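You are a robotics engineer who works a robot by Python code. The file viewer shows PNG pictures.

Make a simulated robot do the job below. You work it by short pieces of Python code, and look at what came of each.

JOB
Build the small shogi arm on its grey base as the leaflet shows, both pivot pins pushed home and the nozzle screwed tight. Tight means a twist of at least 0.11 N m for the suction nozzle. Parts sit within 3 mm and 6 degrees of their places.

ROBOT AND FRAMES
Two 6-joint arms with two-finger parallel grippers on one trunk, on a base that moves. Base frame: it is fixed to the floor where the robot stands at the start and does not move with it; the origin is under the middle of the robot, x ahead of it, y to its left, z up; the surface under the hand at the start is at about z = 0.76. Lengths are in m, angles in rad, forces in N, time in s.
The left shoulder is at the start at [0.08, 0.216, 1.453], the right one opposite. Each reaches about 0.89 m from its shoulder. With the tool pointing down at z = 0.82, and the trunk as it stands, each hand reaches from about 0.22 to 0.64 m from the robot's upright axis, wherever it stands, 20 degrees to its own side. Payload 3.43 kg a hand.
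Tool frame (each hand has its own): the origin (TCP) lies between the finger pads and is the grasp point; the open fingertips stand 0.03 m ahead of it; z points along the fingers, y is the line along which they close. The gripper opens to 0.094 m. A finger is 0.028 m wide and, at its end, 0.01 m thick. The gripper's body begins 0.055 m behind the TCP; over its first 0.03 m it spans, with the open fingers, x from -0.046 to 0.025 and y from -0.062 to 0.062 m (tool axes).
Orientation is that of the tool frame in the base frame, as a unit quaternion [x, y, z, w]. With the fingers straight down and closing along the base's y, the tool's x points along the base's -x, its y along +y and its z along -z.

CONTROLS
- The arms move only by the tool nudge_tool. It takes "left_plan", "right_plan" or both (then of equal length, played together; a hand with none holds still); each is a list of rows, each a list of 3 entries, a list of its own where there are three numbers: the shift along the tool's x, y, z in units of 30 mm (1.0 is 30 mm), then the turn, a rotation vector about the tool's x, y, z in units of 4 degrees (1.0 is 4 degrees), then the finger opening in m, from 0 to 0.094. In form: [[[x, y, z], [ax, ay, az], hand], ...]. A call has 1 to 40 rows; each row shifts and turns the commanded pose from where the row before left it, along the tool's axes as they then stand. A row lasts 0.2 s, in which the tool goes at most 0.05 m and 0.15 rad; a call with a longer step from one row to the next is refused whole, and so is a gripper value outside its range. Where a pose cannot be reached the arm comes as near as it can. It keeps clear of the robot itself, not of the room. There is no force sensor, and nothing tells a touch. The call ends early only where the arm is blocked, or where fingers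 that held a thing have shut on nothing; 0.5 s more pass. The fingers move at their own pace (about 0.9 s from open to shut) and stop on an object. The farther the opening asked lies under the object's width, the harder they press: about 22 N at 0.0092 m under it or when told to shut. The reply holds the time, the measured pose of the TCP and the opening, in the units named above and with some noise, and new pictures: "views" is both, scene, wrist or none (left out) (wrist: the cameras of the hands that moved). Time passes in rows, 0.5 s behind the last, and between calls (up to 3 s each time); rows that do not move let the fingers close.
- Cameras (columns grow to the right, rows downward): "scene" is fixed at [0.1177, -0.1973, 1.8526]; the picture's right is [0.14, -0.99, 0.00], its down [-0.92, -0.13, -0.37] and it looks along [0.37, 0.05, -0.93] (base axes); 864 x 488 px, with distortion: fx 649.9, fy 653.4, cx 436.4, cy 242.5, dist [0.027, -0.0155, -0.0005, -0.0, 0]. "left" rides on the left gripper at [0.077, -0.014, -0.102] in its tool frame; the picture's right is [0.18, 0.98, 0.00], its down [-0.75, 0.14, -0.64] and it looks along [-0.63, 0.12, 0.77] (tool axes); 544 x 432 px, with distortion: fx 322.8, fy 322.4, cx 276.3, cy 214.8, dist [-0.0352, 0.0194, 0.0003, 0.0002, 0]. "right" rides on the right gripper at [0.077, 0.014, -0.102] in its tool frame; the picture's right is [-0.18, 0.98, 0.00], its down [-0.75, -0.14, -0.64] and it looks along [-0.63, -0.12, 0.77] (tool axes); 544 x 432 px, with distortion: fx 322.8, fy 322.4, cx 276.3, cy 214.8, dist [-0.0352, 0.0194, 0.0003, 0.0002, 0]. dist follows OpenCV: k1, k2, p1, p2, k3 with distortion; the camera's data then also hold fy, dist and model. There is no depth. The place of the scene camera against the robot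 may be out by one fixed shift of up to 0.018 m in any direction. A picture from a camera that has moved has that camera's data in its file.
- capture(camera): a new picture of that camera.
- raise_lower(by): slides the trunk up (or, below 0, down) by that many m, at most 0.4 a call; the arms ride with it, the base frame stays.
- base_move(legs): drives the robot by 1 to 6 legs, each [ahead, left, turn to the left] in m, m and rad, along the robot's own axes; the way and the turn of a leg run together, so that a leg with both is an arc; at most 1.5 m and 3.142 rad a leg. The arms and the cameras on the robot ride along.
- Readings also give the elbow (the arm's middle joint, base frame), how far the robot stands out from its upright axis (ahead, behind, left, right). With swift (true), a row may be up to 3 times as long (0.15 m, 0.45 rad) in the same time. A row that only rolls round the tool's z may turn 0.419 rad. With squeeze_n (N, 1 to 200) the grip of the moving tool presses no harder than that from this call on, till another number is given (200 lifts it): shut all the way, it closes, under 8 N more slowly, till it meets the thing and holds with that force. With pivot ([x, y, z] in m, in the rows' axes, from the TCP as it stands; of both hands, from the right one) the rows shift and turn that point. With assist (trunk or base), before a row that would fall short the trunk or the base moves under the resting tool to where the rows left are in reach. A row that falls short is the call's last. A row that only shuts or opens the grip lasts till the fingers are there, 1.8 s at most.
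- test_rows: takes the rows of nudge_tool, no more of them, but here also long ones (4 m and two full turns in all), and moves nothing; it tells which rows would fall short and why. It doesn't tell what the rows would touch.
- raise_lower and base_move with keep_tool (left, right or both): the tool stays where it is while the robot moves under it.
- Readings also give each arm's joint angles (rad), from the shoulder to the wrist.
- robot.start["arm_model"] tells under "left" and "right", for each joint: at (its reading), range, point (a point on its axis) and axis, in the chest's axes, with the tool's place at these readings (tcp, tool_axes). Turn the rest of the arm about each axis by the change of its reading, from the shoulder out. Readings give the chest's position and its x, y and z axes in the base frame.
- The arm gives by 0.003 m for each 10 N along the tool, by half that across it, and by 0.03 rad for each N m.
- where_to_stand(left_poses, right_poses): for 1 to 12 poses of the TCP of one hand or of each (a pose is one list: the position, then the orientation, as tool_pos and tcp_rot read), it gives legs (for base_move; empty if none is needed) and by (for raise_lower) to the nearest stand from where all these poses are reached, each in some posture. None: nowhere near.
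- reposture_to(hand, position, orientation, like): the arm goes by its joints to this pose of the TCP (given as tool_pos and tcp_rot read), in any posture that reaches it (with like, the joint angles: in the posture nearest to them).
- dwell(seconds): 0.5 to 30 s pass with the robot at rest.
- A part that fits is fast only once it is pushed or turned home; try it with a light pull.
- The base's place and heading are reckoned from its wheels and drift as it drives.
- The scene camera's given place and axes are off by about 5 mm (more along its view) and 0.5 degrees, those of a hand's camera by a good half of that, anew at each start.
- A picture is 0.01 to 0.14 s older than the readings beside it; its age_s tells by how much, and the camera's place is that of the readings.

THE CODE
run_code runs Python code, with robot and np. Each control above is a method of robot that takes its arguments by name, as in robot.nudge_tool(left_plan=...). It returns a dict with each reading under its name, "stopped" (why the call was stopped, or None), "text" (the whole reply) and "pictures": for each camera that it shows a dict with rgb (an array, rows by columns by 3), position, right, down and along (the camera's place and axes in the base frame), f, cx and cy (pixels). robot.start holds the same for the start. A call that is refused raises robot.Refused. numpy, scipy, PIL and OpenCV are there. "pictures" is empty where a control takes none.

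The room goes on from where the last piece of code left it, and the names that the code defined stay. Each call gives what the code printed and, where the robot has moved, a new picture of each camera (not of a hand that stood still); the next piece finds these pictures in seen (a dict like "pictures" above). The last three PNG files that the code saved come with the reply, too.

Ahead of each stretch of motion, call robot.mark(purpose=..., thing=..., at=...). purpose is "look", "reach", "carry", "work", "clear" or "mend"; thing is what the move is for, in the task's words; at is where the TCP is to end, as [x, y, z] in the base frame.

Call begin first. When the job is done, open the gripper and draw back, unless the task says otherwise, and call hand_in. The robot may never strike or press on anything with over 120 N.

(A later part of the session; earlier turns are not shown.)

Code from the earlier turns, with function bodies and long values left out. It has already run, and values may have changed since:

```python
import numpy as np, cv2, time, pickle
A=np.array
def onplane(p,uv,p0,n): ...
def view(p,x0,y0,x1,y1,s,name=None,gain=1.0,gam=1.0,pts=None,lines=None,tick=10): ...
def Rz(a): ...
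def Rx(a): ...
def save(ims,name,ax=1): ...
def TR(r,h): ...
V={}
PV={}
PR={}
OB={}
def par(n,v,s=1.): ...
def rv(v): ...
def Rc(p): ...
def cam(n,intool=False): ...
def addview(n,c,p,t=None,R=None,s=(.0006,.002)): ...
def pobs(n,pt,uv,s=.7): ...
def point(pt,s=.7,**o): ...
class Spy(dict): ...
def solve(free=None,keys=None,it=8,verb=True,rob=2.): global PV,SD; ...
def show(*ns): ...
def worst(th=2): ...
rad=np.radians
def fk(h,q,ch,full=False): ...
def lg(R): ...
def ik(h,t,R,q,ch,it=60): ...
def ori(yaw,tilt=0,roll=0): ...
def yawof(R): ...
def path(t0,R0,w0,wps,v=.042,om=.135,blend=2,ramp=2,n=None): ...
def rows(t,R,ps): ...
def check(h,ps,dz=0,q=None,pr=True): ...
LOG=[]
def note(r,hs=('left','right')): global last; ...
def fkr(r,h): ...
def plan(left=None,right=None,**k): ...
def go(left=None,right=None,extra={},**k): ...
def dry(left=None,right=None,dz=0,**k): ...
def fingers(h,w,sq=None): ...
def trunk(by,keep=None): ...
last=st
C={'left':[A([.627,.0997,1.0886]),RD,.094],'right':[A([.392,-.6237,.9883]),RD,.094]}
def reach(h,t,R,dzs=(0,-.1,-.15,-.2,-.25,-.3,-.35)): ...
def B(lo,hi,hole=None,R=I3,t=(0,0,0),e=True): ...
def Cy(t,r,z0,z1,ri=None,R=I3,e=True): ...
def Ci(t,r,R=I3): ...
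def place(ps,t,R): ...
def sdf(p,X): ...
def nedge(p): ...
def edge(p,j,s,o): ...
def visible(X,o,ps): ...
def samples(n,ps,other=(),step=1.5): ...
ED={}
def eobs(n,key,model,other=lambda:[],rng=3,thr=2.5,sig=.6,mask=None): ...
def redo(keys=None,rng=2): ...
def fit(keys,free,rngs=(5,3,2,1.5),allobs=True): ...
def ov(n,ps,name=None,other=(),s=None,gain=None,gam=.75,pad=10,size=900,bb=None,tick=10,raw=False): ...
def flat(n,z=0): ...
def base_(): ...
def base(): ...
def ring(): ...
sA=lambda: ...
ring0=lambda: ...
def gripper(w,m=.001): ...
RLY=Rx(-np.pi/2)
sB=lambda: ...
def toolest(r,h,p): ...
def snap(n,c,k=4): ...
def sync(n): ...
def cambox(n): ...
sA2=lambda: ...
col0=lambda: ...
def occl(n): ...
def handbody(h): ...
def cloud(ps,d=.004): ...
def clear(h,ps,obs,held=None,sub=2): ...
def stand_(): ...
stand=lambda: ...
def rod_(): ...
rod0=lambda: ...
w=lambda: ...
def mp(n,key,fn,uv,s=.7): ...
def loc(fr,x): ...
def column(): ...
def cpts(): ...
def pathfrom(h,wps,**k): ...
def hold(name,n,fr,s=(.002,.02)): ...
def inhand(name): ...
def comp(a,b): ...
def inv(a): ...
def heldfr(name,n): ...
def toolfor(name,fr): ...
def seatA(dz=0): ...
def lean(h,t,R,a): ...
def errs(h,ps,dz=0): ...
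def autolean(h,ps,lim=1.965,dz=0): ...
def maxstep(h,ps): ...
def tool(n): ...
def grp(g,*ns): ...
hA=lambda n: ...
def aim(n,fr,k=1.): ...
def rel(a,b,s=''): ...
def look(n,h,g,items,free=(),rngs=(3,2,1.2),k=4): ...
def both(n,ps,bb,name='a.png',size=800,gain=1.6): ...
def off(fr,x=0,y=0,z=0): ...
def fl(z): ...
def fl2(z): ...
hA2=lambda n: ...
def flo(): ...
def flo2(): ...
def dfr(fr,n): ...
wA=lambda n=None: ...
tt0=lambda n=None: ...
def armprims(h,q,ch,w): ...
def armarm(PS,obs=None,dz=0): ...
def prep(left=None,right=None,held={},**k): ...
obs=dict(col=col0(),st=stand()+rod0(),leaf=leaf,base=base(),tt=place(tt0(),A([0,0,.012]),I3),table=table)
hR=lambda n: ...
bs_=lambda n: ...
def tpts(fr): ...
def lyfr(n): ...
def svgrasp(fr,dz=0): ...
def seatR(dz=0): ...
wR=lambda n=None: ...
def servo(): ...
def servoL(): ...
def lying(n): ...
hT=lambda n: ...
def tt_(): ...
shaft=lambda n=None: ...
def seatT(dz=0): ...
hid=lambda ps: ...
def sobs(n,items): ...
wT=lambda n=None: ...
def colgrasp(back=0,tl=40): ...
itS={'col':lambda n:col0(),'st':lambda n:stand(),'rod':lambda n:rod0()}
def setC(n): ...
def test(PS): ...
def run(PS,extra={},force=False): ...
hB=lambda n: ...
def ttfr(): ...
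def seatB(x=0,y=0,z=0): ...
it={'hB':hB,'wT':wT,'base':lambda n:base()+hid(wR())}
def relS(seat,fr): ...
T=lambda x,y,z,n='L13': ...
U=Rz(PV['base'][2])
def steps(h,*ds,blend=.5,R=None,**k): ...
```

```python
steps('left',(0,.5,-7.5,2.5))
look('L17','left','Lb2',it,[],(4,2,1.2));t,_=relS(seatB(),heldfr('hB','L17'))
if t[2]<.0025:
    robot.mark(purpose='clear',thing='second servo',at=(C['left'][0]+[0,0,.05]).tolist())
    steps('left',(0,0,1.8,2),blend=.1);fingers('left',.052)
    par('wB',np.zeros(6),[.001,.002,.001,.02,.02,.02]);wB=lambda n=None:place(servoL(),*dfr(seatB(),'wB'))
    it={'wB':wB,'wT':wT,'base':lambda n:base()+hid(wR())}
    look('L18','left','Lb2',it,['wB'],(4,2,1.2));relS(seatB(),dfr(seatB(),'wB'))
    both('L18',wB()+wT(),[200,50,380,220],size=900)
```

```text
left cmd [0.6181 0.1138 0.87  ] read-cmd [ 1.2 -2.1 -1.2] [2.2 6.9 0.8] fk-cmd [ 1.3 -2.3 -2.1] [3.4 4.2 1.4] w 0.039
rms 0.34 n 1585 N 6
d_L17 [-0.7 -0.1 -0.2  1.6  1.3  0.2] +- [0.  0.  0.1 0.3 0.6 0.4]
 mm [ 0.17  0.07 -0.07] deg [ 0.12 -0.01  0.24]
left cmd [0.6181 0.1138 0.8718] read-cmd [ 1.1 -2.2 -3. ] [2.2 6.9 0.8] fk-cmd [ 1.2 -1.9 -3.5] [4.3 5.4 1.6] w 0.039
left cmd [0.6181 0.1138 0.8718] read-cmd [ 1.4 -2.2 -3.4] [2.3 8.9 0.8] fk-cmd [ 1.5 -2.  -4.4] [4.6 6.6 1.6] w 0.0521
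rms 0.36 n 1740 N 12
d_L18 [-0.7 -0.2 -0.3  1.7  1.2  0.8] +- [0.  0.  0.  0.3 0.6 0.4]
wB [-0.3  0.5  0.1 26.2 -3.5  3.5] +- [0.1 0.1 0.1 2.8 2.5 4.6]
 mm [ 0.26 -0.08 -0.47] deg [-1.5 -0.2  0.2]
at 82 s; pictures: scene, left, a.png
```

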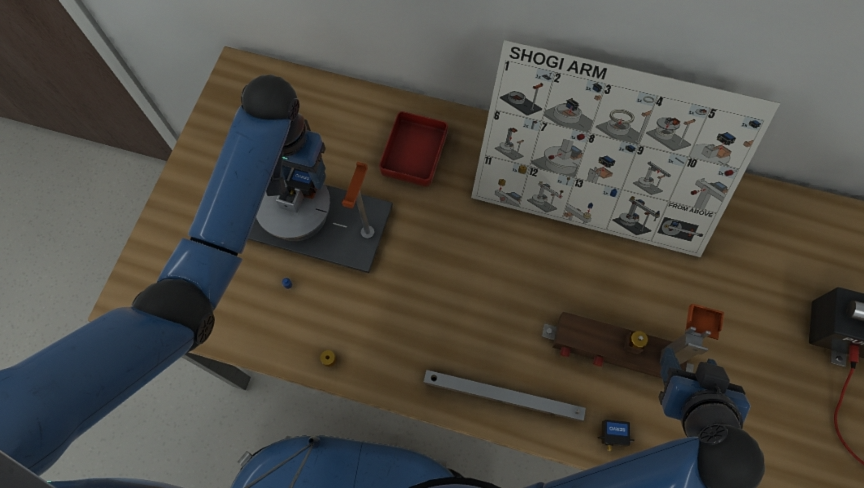

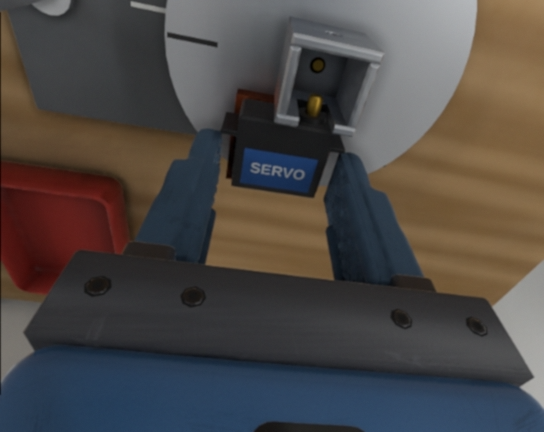

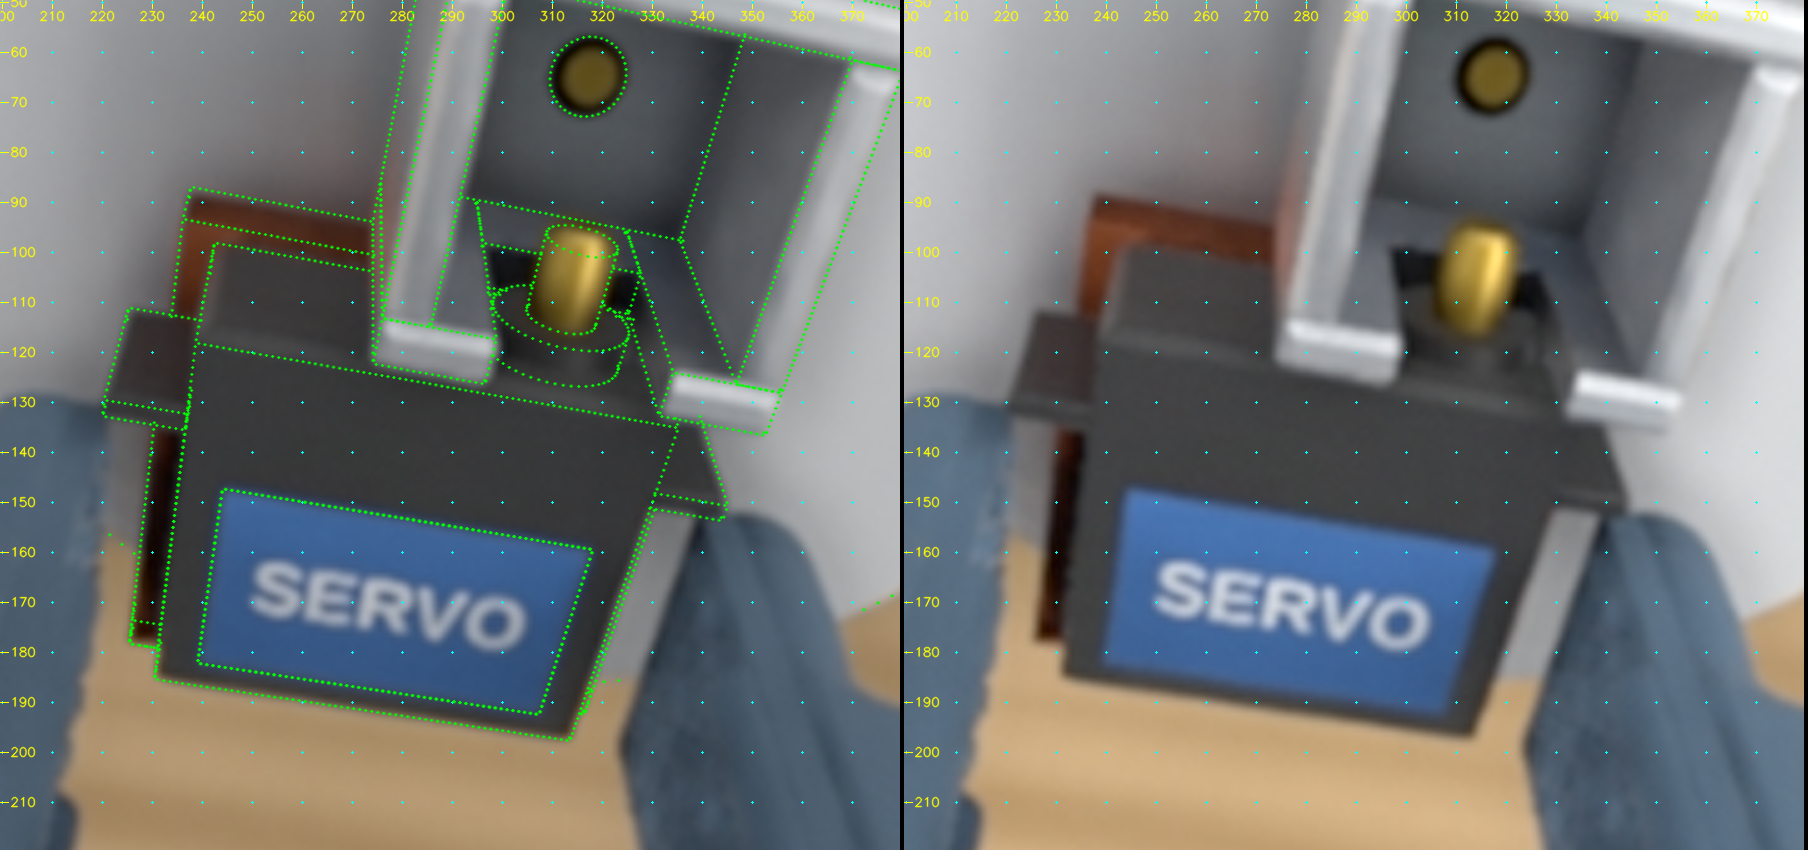

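```python
def drop(*ns):
    for n in ns:
        for k in [k for k in OB if isinstance(k,tuple) and k[0]==n]: OB.pop(k)
        for k in [k for k in ED if k[0]==n]: ED.pop(k)
drop('L15','L16','L17');PR['wB'][1][3:]=[.003,.02,.003];solve(verb=False)
obs['base']=base()+wR()+wT()+wB()
wl=loc(flat('base'),[-.14,-.012,.205])
Wl=[(C['left'][0]+[0,0,.045],None,None,.02),(wl,ori(-98,42),.094)]
gC=aim('R33',colgrasp());Wr=[(*gC,.042,.005)]
PS=prep(Wl,Wr)
robot.mark(purpose='reach',thing='column, below its fork',at=colgrasp()[0].tolist())
run(PS)
look('R34','right','Rc2',itS,[],(5,3,1.5));rel(colgrasp(),tool('R34'))
itB={'wB':wB,'wT':wT,'wR':wR,'base':lambda n:base()}
look('L19','left','Lw',itB,['g_Lw'],(5,3,1.5))
both('L19',wB()+wT()+wR()+base(),[180,0,400,150],size=950,gain=1.4);ov('R34',col0(),'b.png',other=stand(),size=700)
```

```text
lean [0, 0, 0, 0, 0, 0, 1, 3, 5, 7, 10, 12, 10, 9, 14, 18, 0]
left 17 rows err 0.0348 margin [1.51 1.53 0.92 2.09 0.   1.18] end [ 0.34  0.64  1.25  0.77 -2.01 -1.71] elbow [0.31 0.3  1.05] minz 1.00 maxdq 0.26
  step 0.017 0.307
left clear {'fing-base': (3.3, 0)}
right 17 rows err 0.0000 margin [0.75 1.13 0.49 2.3  0.4  2.17] end [ 1.03 -0.    1.9   0.52 -1.43 -0.83] elbow [ 0.1  -0.25  0.96] minz 0.96 maxdq 0.01
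  step 0.004 0.001
right clear {'fing-col': (6.0, 15), 'fing-st': (16.2, 16), 'body-col': (4.7, 16)}
arm-arm 0.299 @9 links-obs 0.079 @16
Traceback (most recent call last):
  File "code69", line 13, in <module>
    run(PS)
    ~~~^^^^
  File "code63", line 8, in run
    if 'every row is in reach' not in tx and not force: raise Exception('NOT RUN: '+tx)
                                                        ^^^^^^^^^^^^^^^^^^^^^^^^^^^^^^^
Exception: NOT RUN: left hand would fall short: row 17 (row 17: joint 5 at its end (1 is at the shoulder); short by 0.004 m and 0.209 rad; the last pose is in reach with the trunk moved by 0.05 m; with assist the robot looks for a place from which the rows are in reach)
at 82 s; pictures: scene
```

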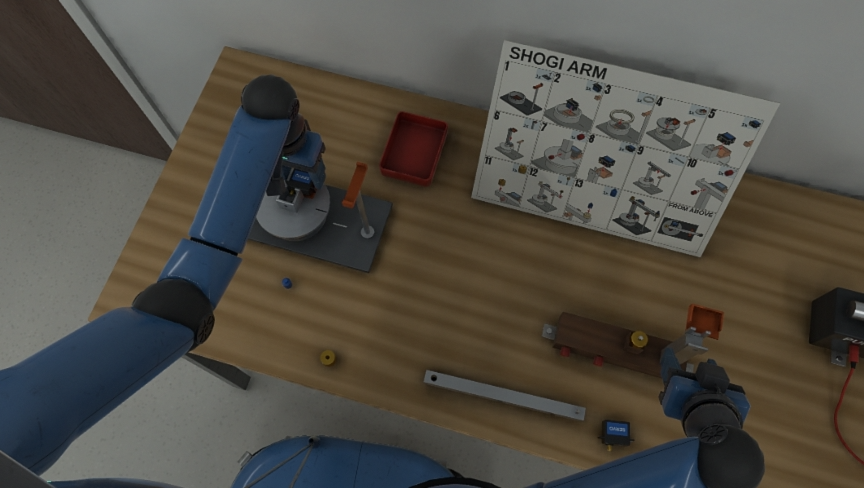

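```python
yw=-76;wl=flat('base',.195)[0]-.14*Rz(rad(yw))[:,0]
Wl=[(C['left'][0]+[0,0,.045],None,None,.02),(wl,ori(yw,42),.094)]
gC=aim('R33',colgrasp(.002));Wr=[(*gC,.042,.005)]
PS=prep(Wl,Wr)
run(PS)
look('R34','right','Rc2',itS,[],(5,3,1.5));rel(colgrasp(),tool('R34'))
itB={'wB':wB,'wT':wT,'wR':wR,'base':lambda n:base()}
look('L19','left','Lw',itB,['g_Lw'],(5,3,1.5))
both('L19',wB()+wT()+wR()+base(),[180,0,400,150],size=950,gain=1.4);ov('R34',col0(),'b.png',other=stand(),size=700)
```

```text
lean [0, 0, 0, 0, 0, 0, 0, 0, 0, 0, 1, 2, 3, 3, 0]
left 15 rows err 0.0000 margin [1.47 1.49 0.82 2.05 0.   1.65] end [ 0.4   0.37  1.66  0.82 -2.   -1.35] elbow [0.23 0.28 1.  ] minz 0.99 maxdq 0.14
  step 0.017 0.137
left clear {'fing-base': (3.0, 0)}
right 15 rows err 0.0000 margin [0.75 1.13 0.49 2.3  0.4  2.17] end [ 1.03 -0.    1.9   0.52 -1.43 -0.83] elbow [ 0.1  -0.25  0.96] minz 0.96 maxdq 0.01
  step 0.005 0.001
right clear {'fing-col': (6.1, 13), 'fing-st': (16.9, 11), 'body-col': (6.2, 14)}
arm-arm 0.282 @8 links-obs 0.080 @14
left cmd [0.5452 0.2632 0.9541] read-cmd [ 1.5 -2.2 -2.9] [ 5.6  0.7 -2.7] fk-cmd [ 1.1 -1.9 -2.9] [ 5.6 -0.9 -2. ] w 0.0927
right cmd [ 0.3893 -0.5328  0.8702] read-cmd [3.4 2.9 5.4] [5.6 0.5 2.1] fk-cmd [3.7 2.8 5.7] [3.2 0.5 1.7] w 0.0433
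rms 0.31 n 886 N 6
d_R34 [-0.1  0.9  0.5  0.1  0.7  0.2] +- [0.1 0.  0.  0.3 0.7 0.7]
 mm [-1.5   2.39 -2.88] deg [0.15 0.3  0.33]
rms 0.44 n 1006 N 12
d_L19 [-0.1  0.2 -0.2  0.5 -0.4  0.2] +- [0.5 0.5 0.5 1.3 1.3 1.3]
g_Lw [-0.5  0.6 -0.7  2.  -1.6  0.9] +- [0.6 0.5 0.5 1.4 1.4 1.4]
at 85 s; pictures: scene, right, left, a.png, b.png
```

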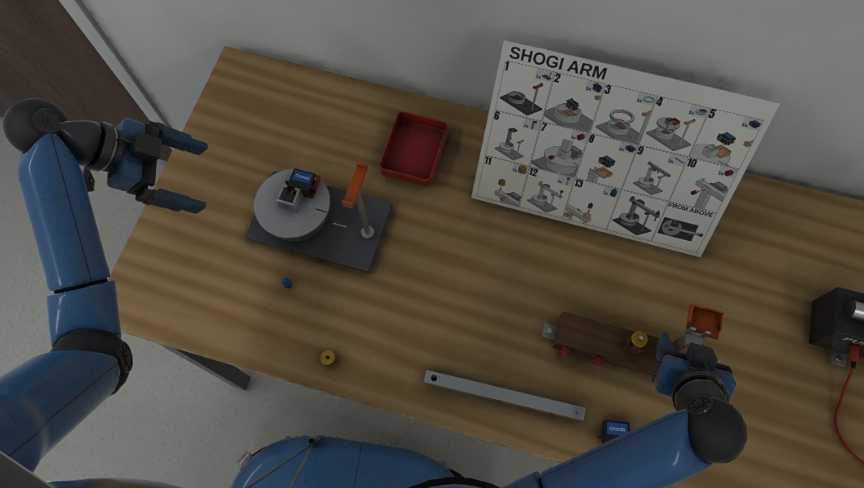

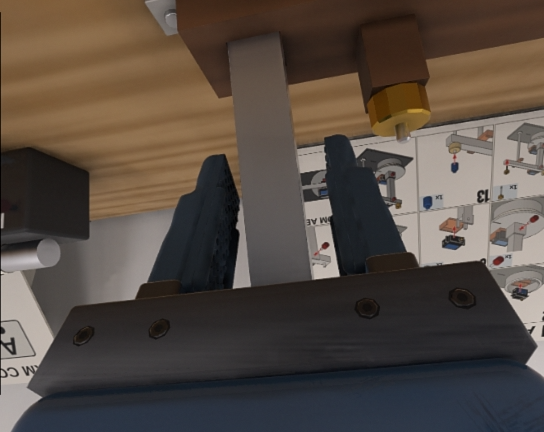

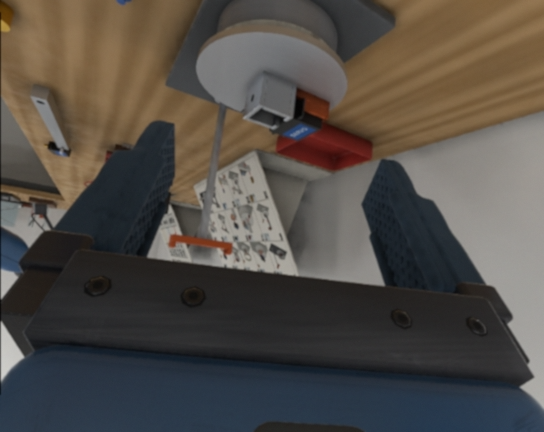

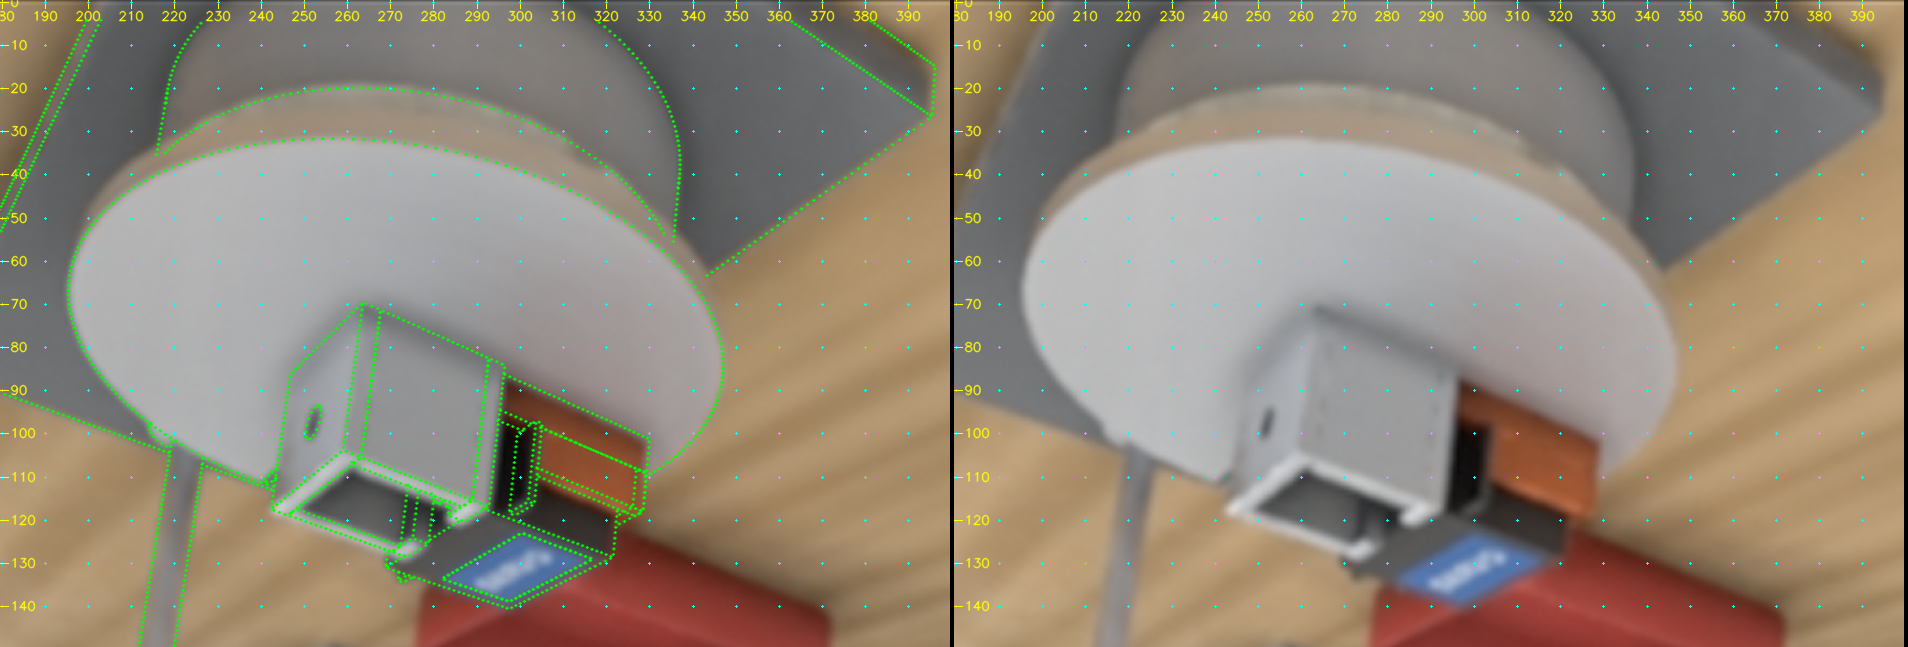

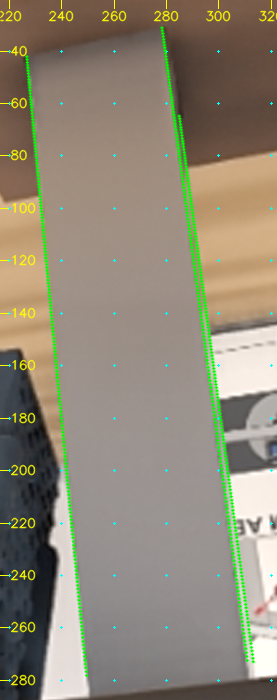

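```python
par('dth',[-.002],.003);dsk=lambda:place([Cy([0,0,0],PV['ttm'][0],PV['dth'][0],PV['ttm'][1],e=[0])],*ttfr())
eobs('L19','dsk',dsk);fit([('L19','dsk')],['dth'],(2,1.5));show('dth','wT')
def tsteps(h,*ds,**k): return steps(h,*ds,R=C[h][1],**k)
t=C['right'][0]+C['right'][1]@A([.002,-.0024,.0012])
go(right=[(t,None,.034,.002)],blend=.3);fingers('right',0)
look('R35','right','Rc2',{'st':lambda n:stand()+hid(col0()),'rod':lambda n:rod0()},[],(4,2,1.2));rel(colgrasp(),tool('R35'))
hold('hC','R35',flat('col'),[.001,.001,.0003,.008,.008,.008]);hC=lambda n:place(column(),*heldfr('hC',n))
robot.mark(purpose='carry',thing='column out of its stand and into the socket',at=(loc(ttfr(),[0,-.011,.11])).tolist())
obs.pop('col');obs['st']=stand()+rod0()
PS=prep(right=[(C['right'][0]+[0,0,.012],None,None,.005),(C['right'][0]+[0,0,.055],None,None,.012)],blend=1);run(PS)
look('R36','right','Rc2',{'st':lambda n:stand()+hid(hC(n)),'rod':lambda n:rod0()},[],(4,2,1.2));snap('S11','scene')
both('R36',hC('R36'),[190,0,330,140],size=900,gain=1.5)
```

```text
rms 0.37 n 96 N 1
dth [-1.7] +- [0.1]
wT [ 0.6 -0.1  2.6 -2.5 -0.3 -3.1] +- [0.]
right cmd [ 0.3882 -0.5351  0.868 ] read-cmd [3.  2.3 6.6] [3.1 0.7 3.3] fk-cmd [3.7 3.1 6.4] [2.8 0.8 1.9] w 0.0337
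right cmd [ 0.3882 -0.5351  0.868 ] read-cmd [3.2 2.4 6.4] [5.6 0.5 2.1] fk-cmd [3.7 2.9 5.8] [3.2 0.6 0.9] w 0.0279
rms 0.32 n 614 N 6
d_R35 [ 0.3  0.8  0.1 -0.3  0.4 -0.3] +- [0.1 0.1 0.  0.7 0.7 1.1]
 mm [ 0.15  0.47 -1.85] deg [0.19 0.31 0.34]
right 7 rows err 0.0000 margin [0.83 1.15 0.54 2.34 0.43 2.16] end [ 1.04  0.04  2.02  0.52 -1.58 -0.76] elbow [ 0.11 -0.26  0.96] minz 0.96 maxdq 0.03
  step 0.012 0.000
right clear {}
arm-arm 0.299 @6 links-obs 0.144 @0
right cmd [ 0.3882 -0.5351  0.923 ] read-cmd [4.1 2.6 5.1] [3.1 0.7 3.3] fk-cmd [4.1 3.7 4.8] [3.5 1.1 2.6] w 0.0279
rms 0.36 n 172 N 6
d_R36 [ 0.   0.3 -0.2  0.5  1.1 -0.7] +- [0.2 0.1 0.2 1.1 1.2 1.3]
at 89 s; pictures: scene, right, a.png
```

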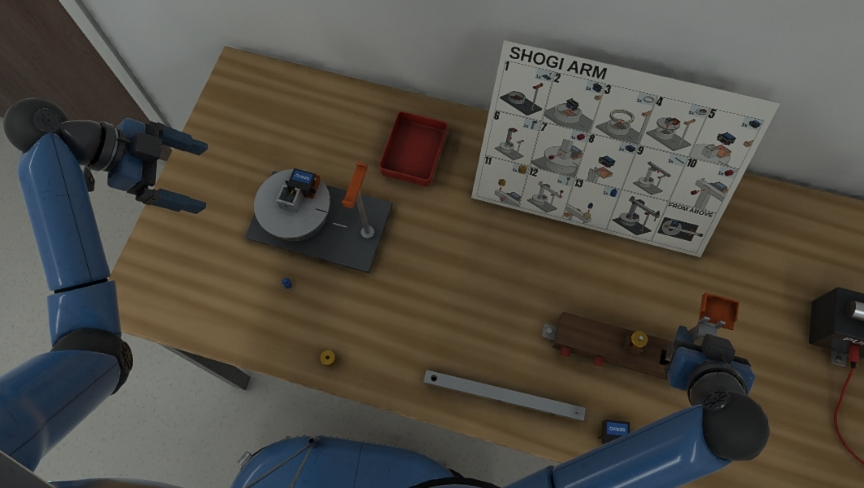

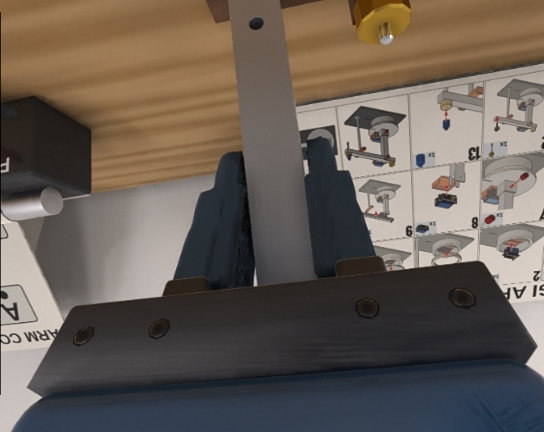

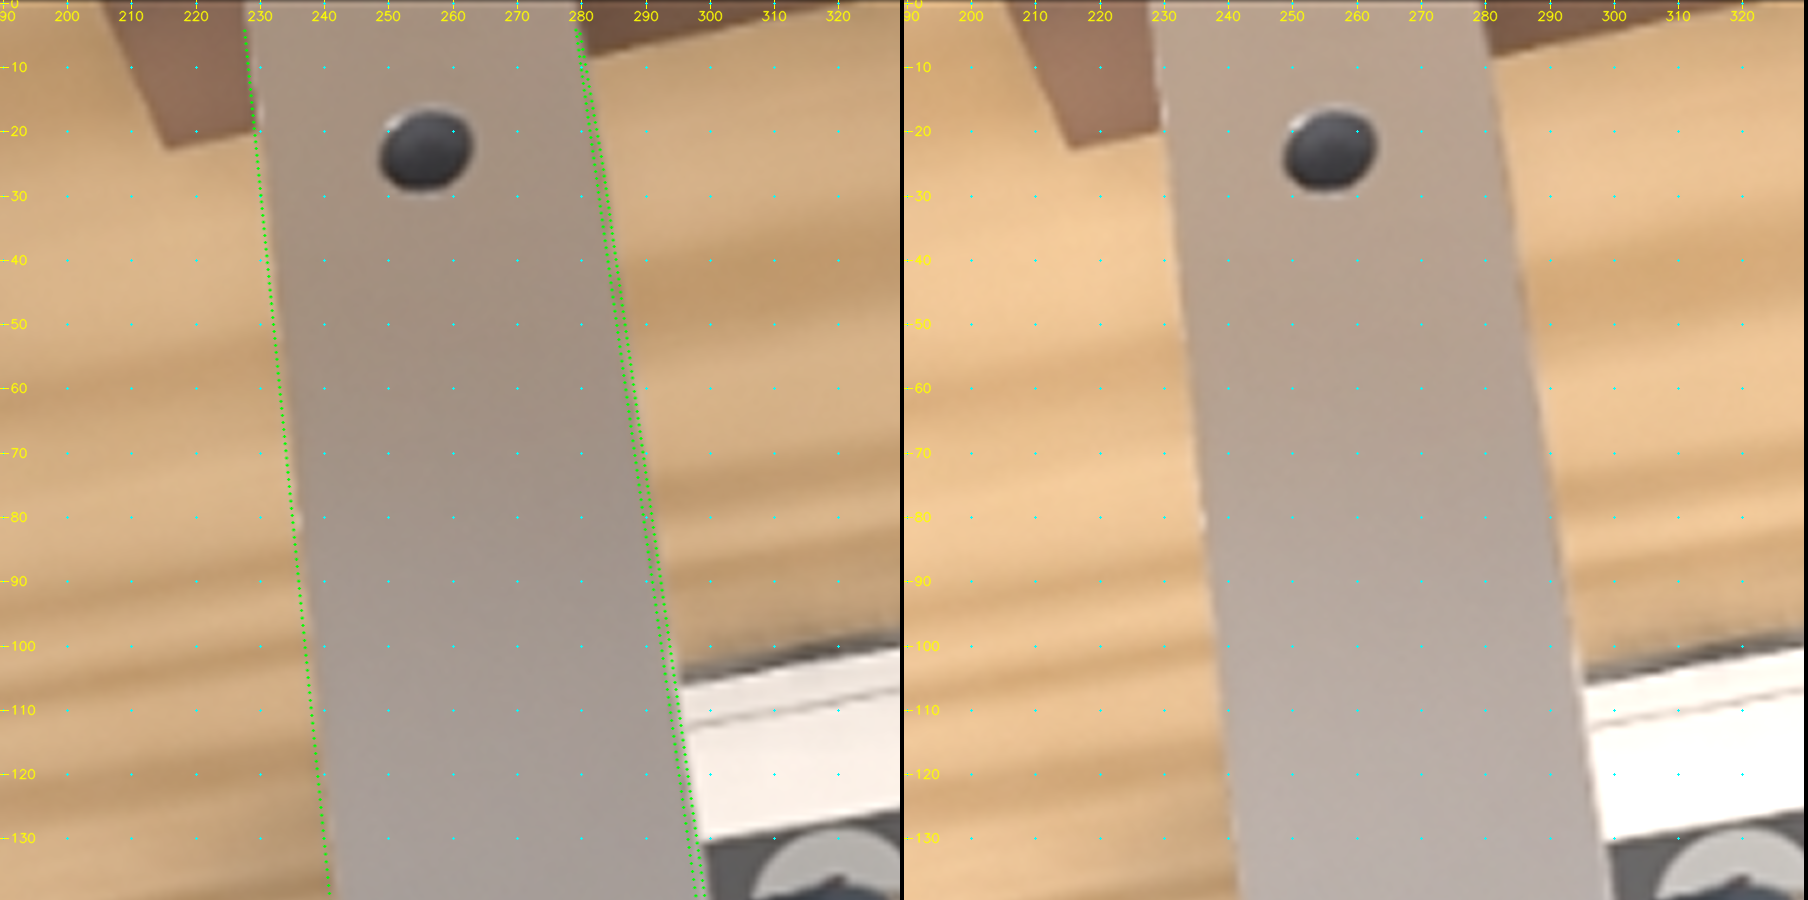

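```python
par('clo',[.026,.0033],.005)
_col=column
def column(): return _col()+[Ci([0,-PV['colm'][0],PV['clo'][0]],PV['clo'][1],Rx(np.pi/2))]
fr=heldfr('hC','R36');print(loc(inv(fr),onplane(cam('R36'),[[256,23],[248.5,24],[263.3,22]],loc(fr,[0,-.0118,0]),fr[1][:,1])))
PV['clo'][0]=loc(inv(fr),onplane(cam('R36'),[256,23],loc(fr,[0,-.0118,0]),fr[1][:,1]))[2]
eobs('R36','hC',lambda:hC('R36'));eobs('S11','hC',lambda:hC('R36'));fit([('R36','hC'),('S11','hC')],['hC','clo'],(3,2,1.2));show('hC','clo')
save([ov('S11',hC('R36'),size=700),view(cam('R35'),190,120,370,300,3.5,None,2,.8,tick=20),view(cam('R36'),190,120,370,300,3.5,None,2,.8,tick=20)],'a.png')
c=cam('L0',True);print(onplane(c,[[173.3,173.5],[166,195],[161.5,200],[164.5,206],[144,256]],[0,-.0473,0],[0,1,0]));print(onplane(c,[[362,203.5],[371.5,231],[370,237],[385.5,285]],[0,.0473,0],[0,1,0]))
print(loc(inhand('hC'),[[0,-.014,.1466],[0,-.014,.172]]))
```

```text
[[-0.0004 -0.0118  0.0262]
 [ 0.0031 -0.0118  0.0258]
 [-0.0037 -0.0118  0.0265]]
rms 0.32 n 4133 N 8
hC [-0.2  0.4  0.1  0.7 -0.7 -4.8] +- [0.1 0.5 0.3 4.  0.9 3.6]
clo [25.9  3.3] +- [0.4 0.1]
[[-0.0126 -0.0473  0.0298]
 [-0.0152 -0.0473  0.0161]
 [-0.0125 -0.0473  0.0089]
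 [-0.0191 -0.0473  0.013 ]
 [-0.0196 -0.0473 -0.017 ]]
[[-0.0131  0.0473  0.0294]
 [-0.013   0.0473  0.0086]
 [-0.0157  0.0473  0.0073]
 [-0.0158  0.0473 -0.0202]]
[[-0.0195 -0.0001 -0.0258]
 [-0.0357 -0.     -0.0453]]
at 89 s; pictures: a.png
```

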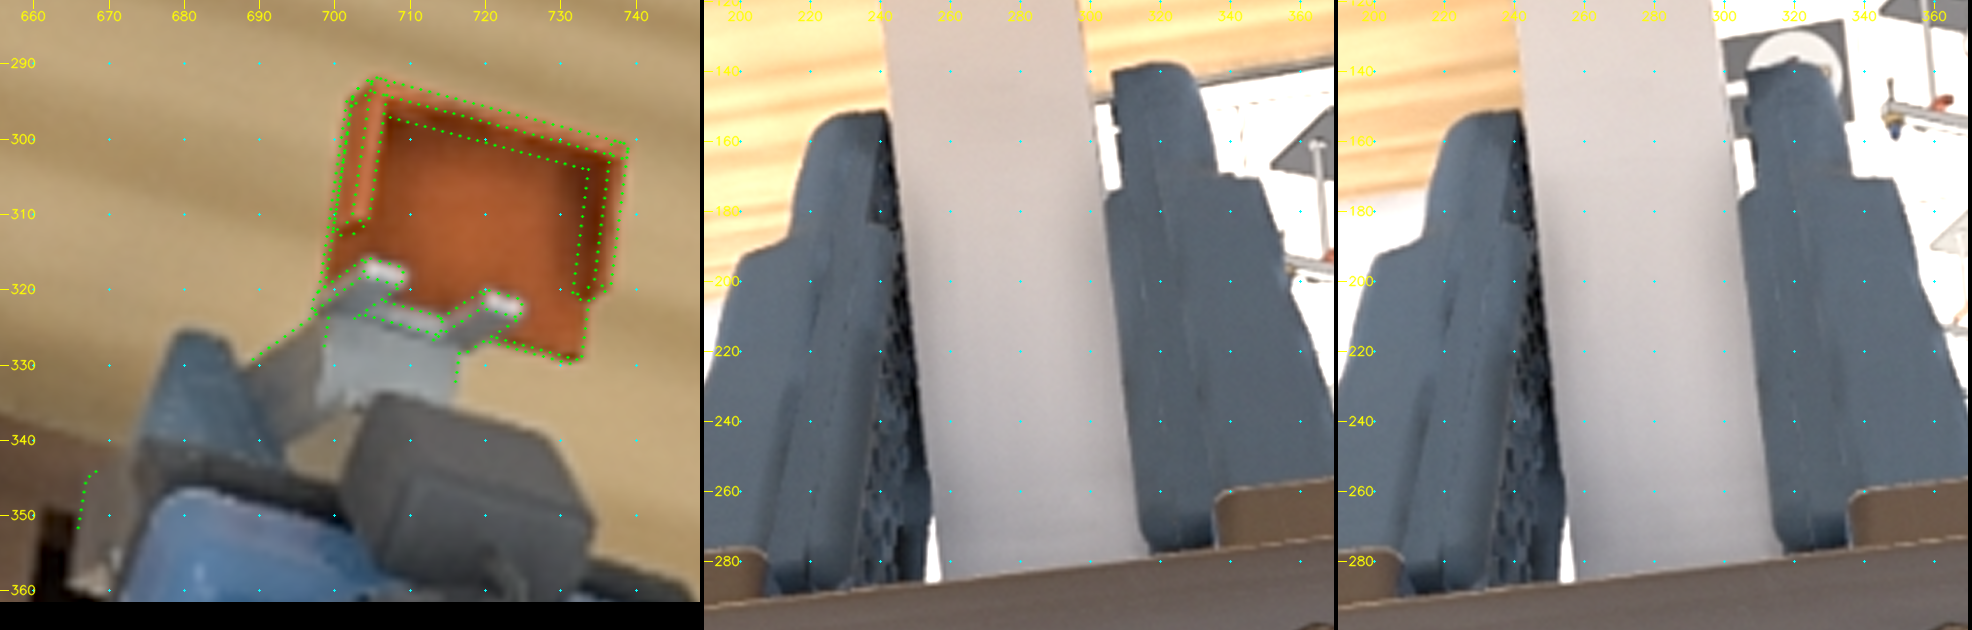

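```python
def gripper(w,m=.001):
    o=[B([-.026,-.052,-.095],[.0265,.052,-.054])]
    for s in(1,-1):
        for x,yi,y,z0,z1 in((.0133,0,.0105,.005,.03),(.0135,.0018,.018,-.045,.008),(.015,0,.021,-.06,-.04)):
            a,b=sorted([s*(w/2-yi-m*.5),s*(w/2+y+m)]);o.append(B([-x-m,a,z0],[x+m,b,z1+m]))
    return o
PV['cbot'][0]=PV['clo'][0]-(PV['thole'][0]-PV['ttm'][1]);PR['cbot']=(PV['cbot'].copy(),A([.001]));print(PV['cbot'])
def seatC(x=0,y=0,z=0): return off(ttfr(),x,y,z+(PV['ttm'][1]-PV['cbot'][0])*1e3)
def rebase(n,k=1.):
    h=V[n]['cam'];t,R=tool(n);C[h][0]=C[h][0]+k*(t-C[h][0]);C[h][1]=rv(k*.6*lg(R@C[h][1].T))@C[h][1];LOG[-1][1][h]=tuple(C[h])
rebase('R36')
tp,Rp=toolfor('hC',seatC(0,0,50))
W=[(C['right'][0]+[.01,0,.042],None,None,.025),([.47,-.3,.975],None,None),([.45,0,.975],None,None),([.48,.115,.975],None,None),(tp,Rp,None,.025),(*toolfor('hC',seatC(0,0,36)),None,.008)]
PS=prep(right=W,held={'right':place(column(),*inhand('hC'))});run(PS)
asm=lambda:wB()+wT()+wR()+base()
itR={'hC':hC,'wT':wT,'base':lambda n:base()+hid(wR()+wB())}
look('R37','right','Rb3',itR,['g_Rb3'],(5,3,1.5))
def side(n,c,items,same=None):
    snap(n,c,4 if c!='scene' else 6)
    if same: V[n]['t'],V[n]['Rt']=V[same]['t'],V[same]['Rt'];V[n]['grp']=V[same]['grp'];PV['d_'+n][:]=PV['d_'+same]
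    sobs(n,items)
    return [(n,k) for k in items]
def colviews(r,l,s):
    itm={'hC':lambda:hC(r),'wT':wT,'wB':wB,'base':lambda:base()+hid(wR())}
    ks=side(l,'left',itm,'L19')+side(s,'scene',itm)+[k for k in ED if k[0]==r]
    fit(ks,['d_'+r,'d_'+l,'d_'+s,'hC','g_Rb3','cbot'],(3,2,1.2));show('hC','cbot','g_Rb3')
    rel(off(seatC(),z=8),off(heldfr('hC',r),z=8))
    save([ov(r,hC(r)+asm(),size=800),ov(l,hC(r)+asm(),size=900,bb=[220,60,340,200])],'a.png')
colviews('R37','L20','S12')
```

```text
[0.0079]
right 25 rows err 0.0000 margin [0.85 1.02 0.17 2.28 0.26 2.17] end [-0.79  0.49  1.5  -0.54 -1.54  0.83] elbow [ 0.22 -0.07  1.02] minz 0.96 maxdq 0.16
  step 0.042 0.001
right clear {'held-st': (14.0, 3), 'held-base': (5.4, 24)}
arm-arm 0.040 @24 links-obs 0.112 @23
right cmd [0.567  0.1293 0.9594] read-cmd [-0.9 -0.6  1. ] [-1.8 -3.7  1.2] fk-cmd [-1.4 -0.7  0.1] [-3.5 -0.6  2.8] w 0.0279
rms 0.36 n 832 N 12
d_R37 [-0.4 -0.   0.4 -0.1  0.8  1.5] +- [0.5 0.5 0.5 1.3 1.3 1.4]
g_Rb3 [-1.5 -0.2  1.5 -0.4  3.1  6.2] +- [0.5 0.5 0.5 1.4 1.4 1.5]
rms 0.34 n 6517 N 31
hC [ 0.1  2.  -1.1  6.5 -1.9 -6.6] +- [0.1 0.1 0.1 1.5 0.5 2.7]
cbot [7.8] +- [0.2]
g_Rb3 [-1.2 -0.1  1.5 -0.3  3.3  3.9] +- [0.5 0.5 0.5 1.4 1.4 1.5]
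 mm [ 1.47 -1.21 37.1 ] deg [ 0.26 -0.15  0.24]
at 94 s; pictures: scene, right, a.png
```

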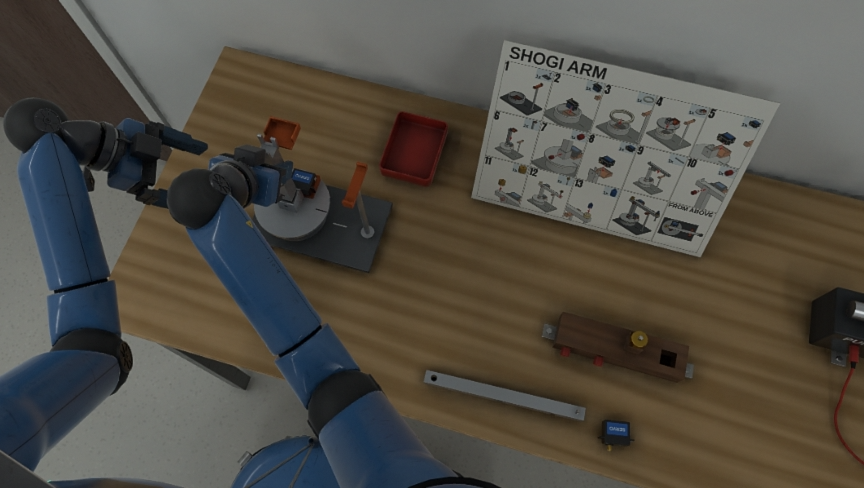

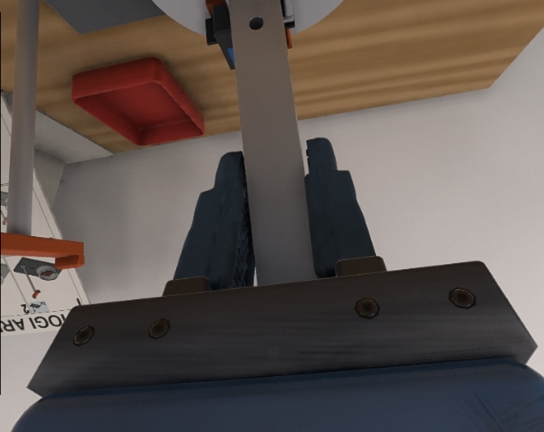

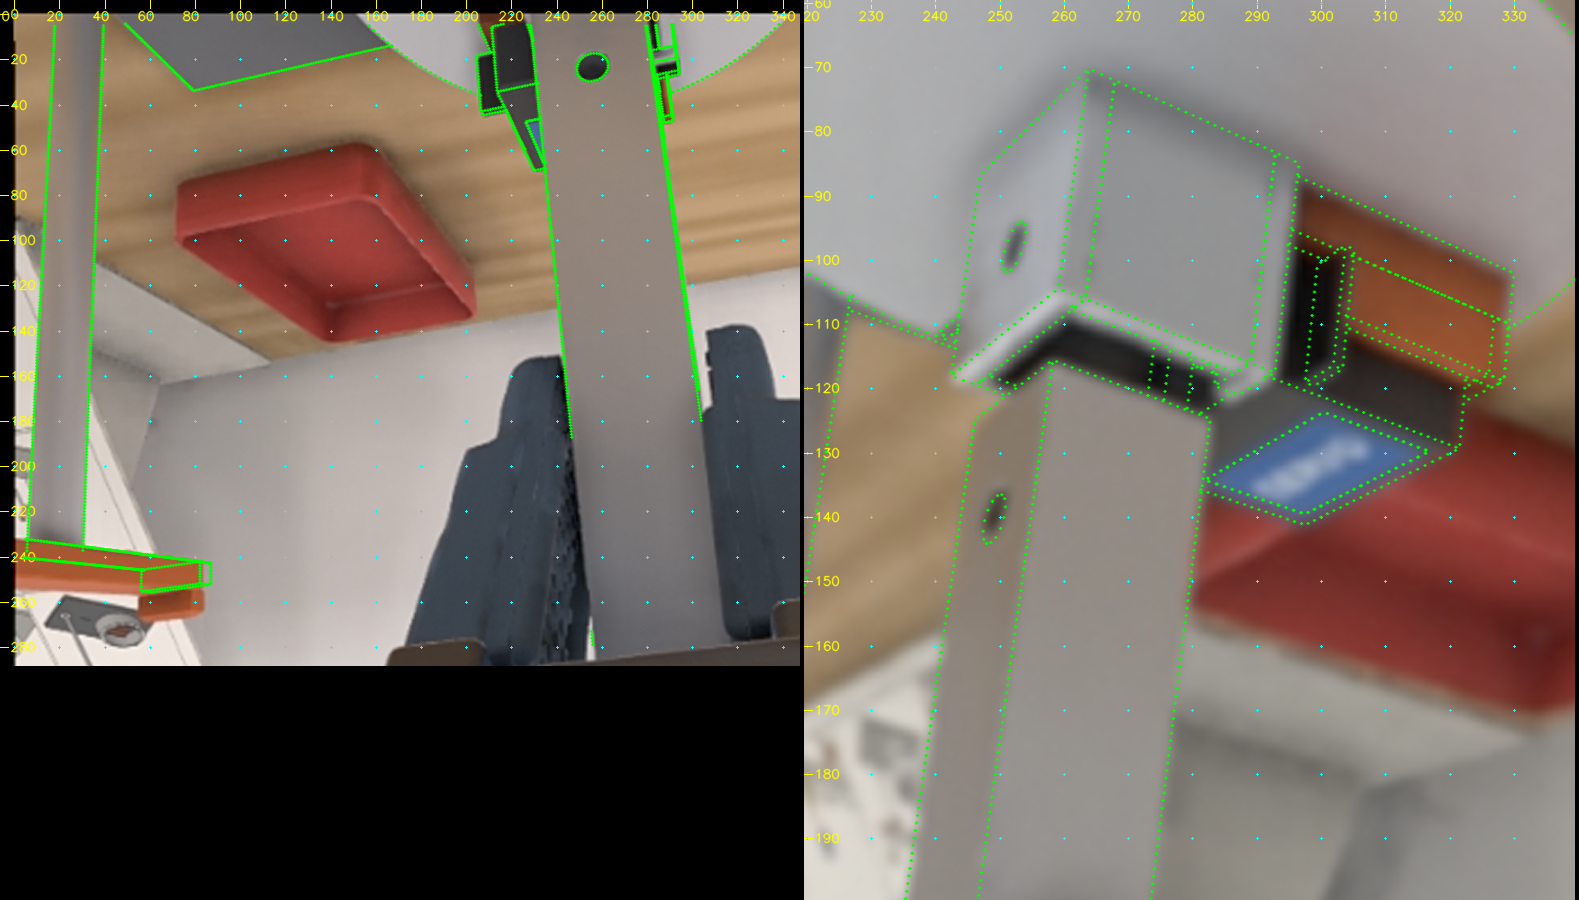

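```python
PV['post'][4:]=[.1925,.198,.2035]
fit([k for k in ED if k[1]=='base' and k[0] in('R37','L19','L20','S12','R31','S0','S1','L0','S6','S7','S9','S10')],None,(3,1.5,1.2));show('post','hC','wT')
t,_=rel(off(seatC(),z=8),off(heldfr('hC','R37'),z=8))
steps('right',(-t[0]*1e3,-t[1]*1e3,-2.5,1.5),(0,0,-6.5,2),blend=1)
look('R38','right','Rb3',itR,[],(4,2,1.5));colviews('R38','L21','S13')
```

```text
rms 0.32 n 49566 N 700
post [134.8   4.9   8.   36.5 193.5 198.3 204.7] +- [0.1 0.  0.1 0.1 0.2 0.2 0.3]
hC [-0.1  1.3 -0.   3.  -1.4  2. ] +- [0.2 0.3 0.3 2.  1.2 3.6]
wT [ 0.8 -0.1  2.1 -2.3  1.1 -4. ] +- [0.1 0.1 0.6 0.6 0.6 0.5]
 mm [ 1.31 -1.08 37.15] deg [ 0.2  -0.22  0.61]
right cmd [0.5682 0.1304 0.9504] read-cmd [-0.3 -0.9  0.7] [-2.3 -1.1  3.1] fk-cmd [-0.2 -0.9  0.8] [-2.2 -1.6  1.7] w 0.0279
rms 0.37 n 877 N 6
d_R38 [-0.6  0.2 -0.4  0.2  0.7  0.2] +- [0.1 0.1 0.1 0.4 0.4 0.7]
rms 0.33 n 7552 N 31
hC [-0.1  1.3 -0.1  2.7 -1.3  1.4] +- [0.  0.1 0.1 1.1 0.5 2.3]
cbot [7.9] +- [0.2]
g_Rb3 [-0.8 -0.2  0.8 -0.6  1.2  1.1] +- [0.1 0.1 0.1 0.5 0.4 0.6]
 mm [ 0.01  0.25 27.71] deg [ 0.14 -0.24  0.6 ]
at 96 s; pictures: scene, right, a.png
```

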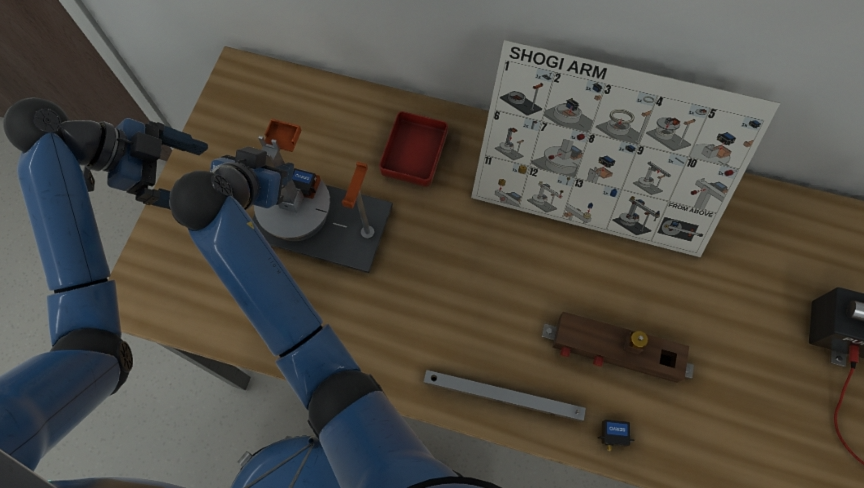

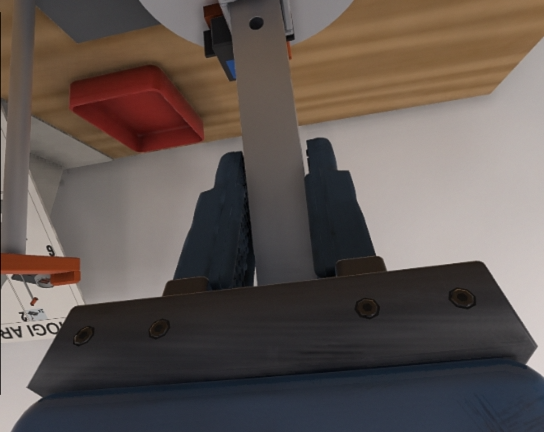

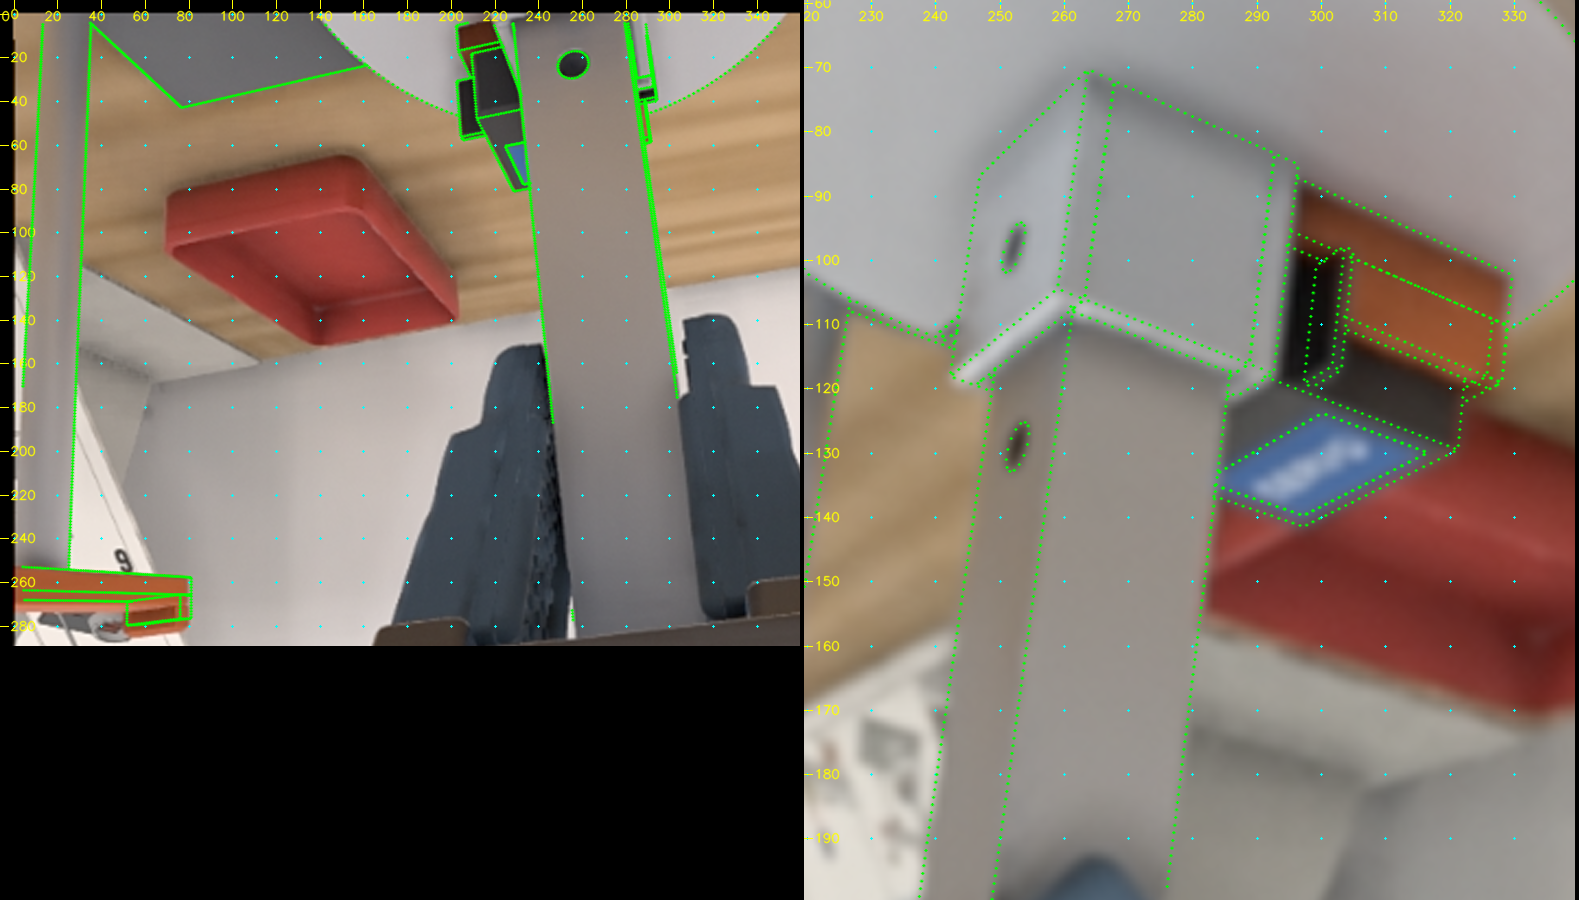

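```python
drop('L21','S13')
def twist(h,pt,rvec):
    Q=rv(rvec);return A(pt)+Q@(C[h][0]-pt),Q@C[h][1]
t1,R1=twist('right',seatC()[0],[0,0,rad(-.35)])
go(right=[(t1+U@[0,-.0002,-.011],R1,None,.004)],blend=1)
dz=(TR(last,'right')[0]-C['right'][0])[2]
if dz<.0025: steps('right',(0,0,-15,5),(0,0,-4.5,2.5),blend=1)
look('R39','right','Rb3',itR,[],(4,2,1.5));colviews('R39','L22','S14')
```

```text
right cmd [0.568  0.1305 0.9394] read-cmd [-0.7 -0.8  1.7] [-6.2 -3.4  7.8] fk-cmd [-0.8 -0.   0.8] [-5.4 -2.5  6.3] w 0.0279
right cmd [0.568  0.1305 0.9199] read-cmd [-1.9 -1.3  3.6] [-1.4 -8.2  5.3] fk-cmd [-1.8 -0.7  5.7] [-1.1 -6.8  7.3] w 0.0279
rms 0.37 n 1122 N 6
d_R39 [ 0.  -0.1 -0.8  0.2 -0.7  2.1] +- [0.1 0.  0.1 0.3 0.4 0.6]
rms 0.34 n 8628 N 31
hC [-0.   1.3 -0.2  1.3 -1.1  0.5] +- [0.  0.1 0.1 0.9 0.4 2. ]
cbot [8.] +- [0.2]
g_Rb3 [-0.9 -0.2  0.8 -0.7  1.1  1.5] +- [0.1 0.1 0.  0.3 0.3 0.5]
 mm [0.08 0.06 0.76] deg [ 0.43 -0.11  0.58]
at 99 s; pictures: scene, right, a.png
```

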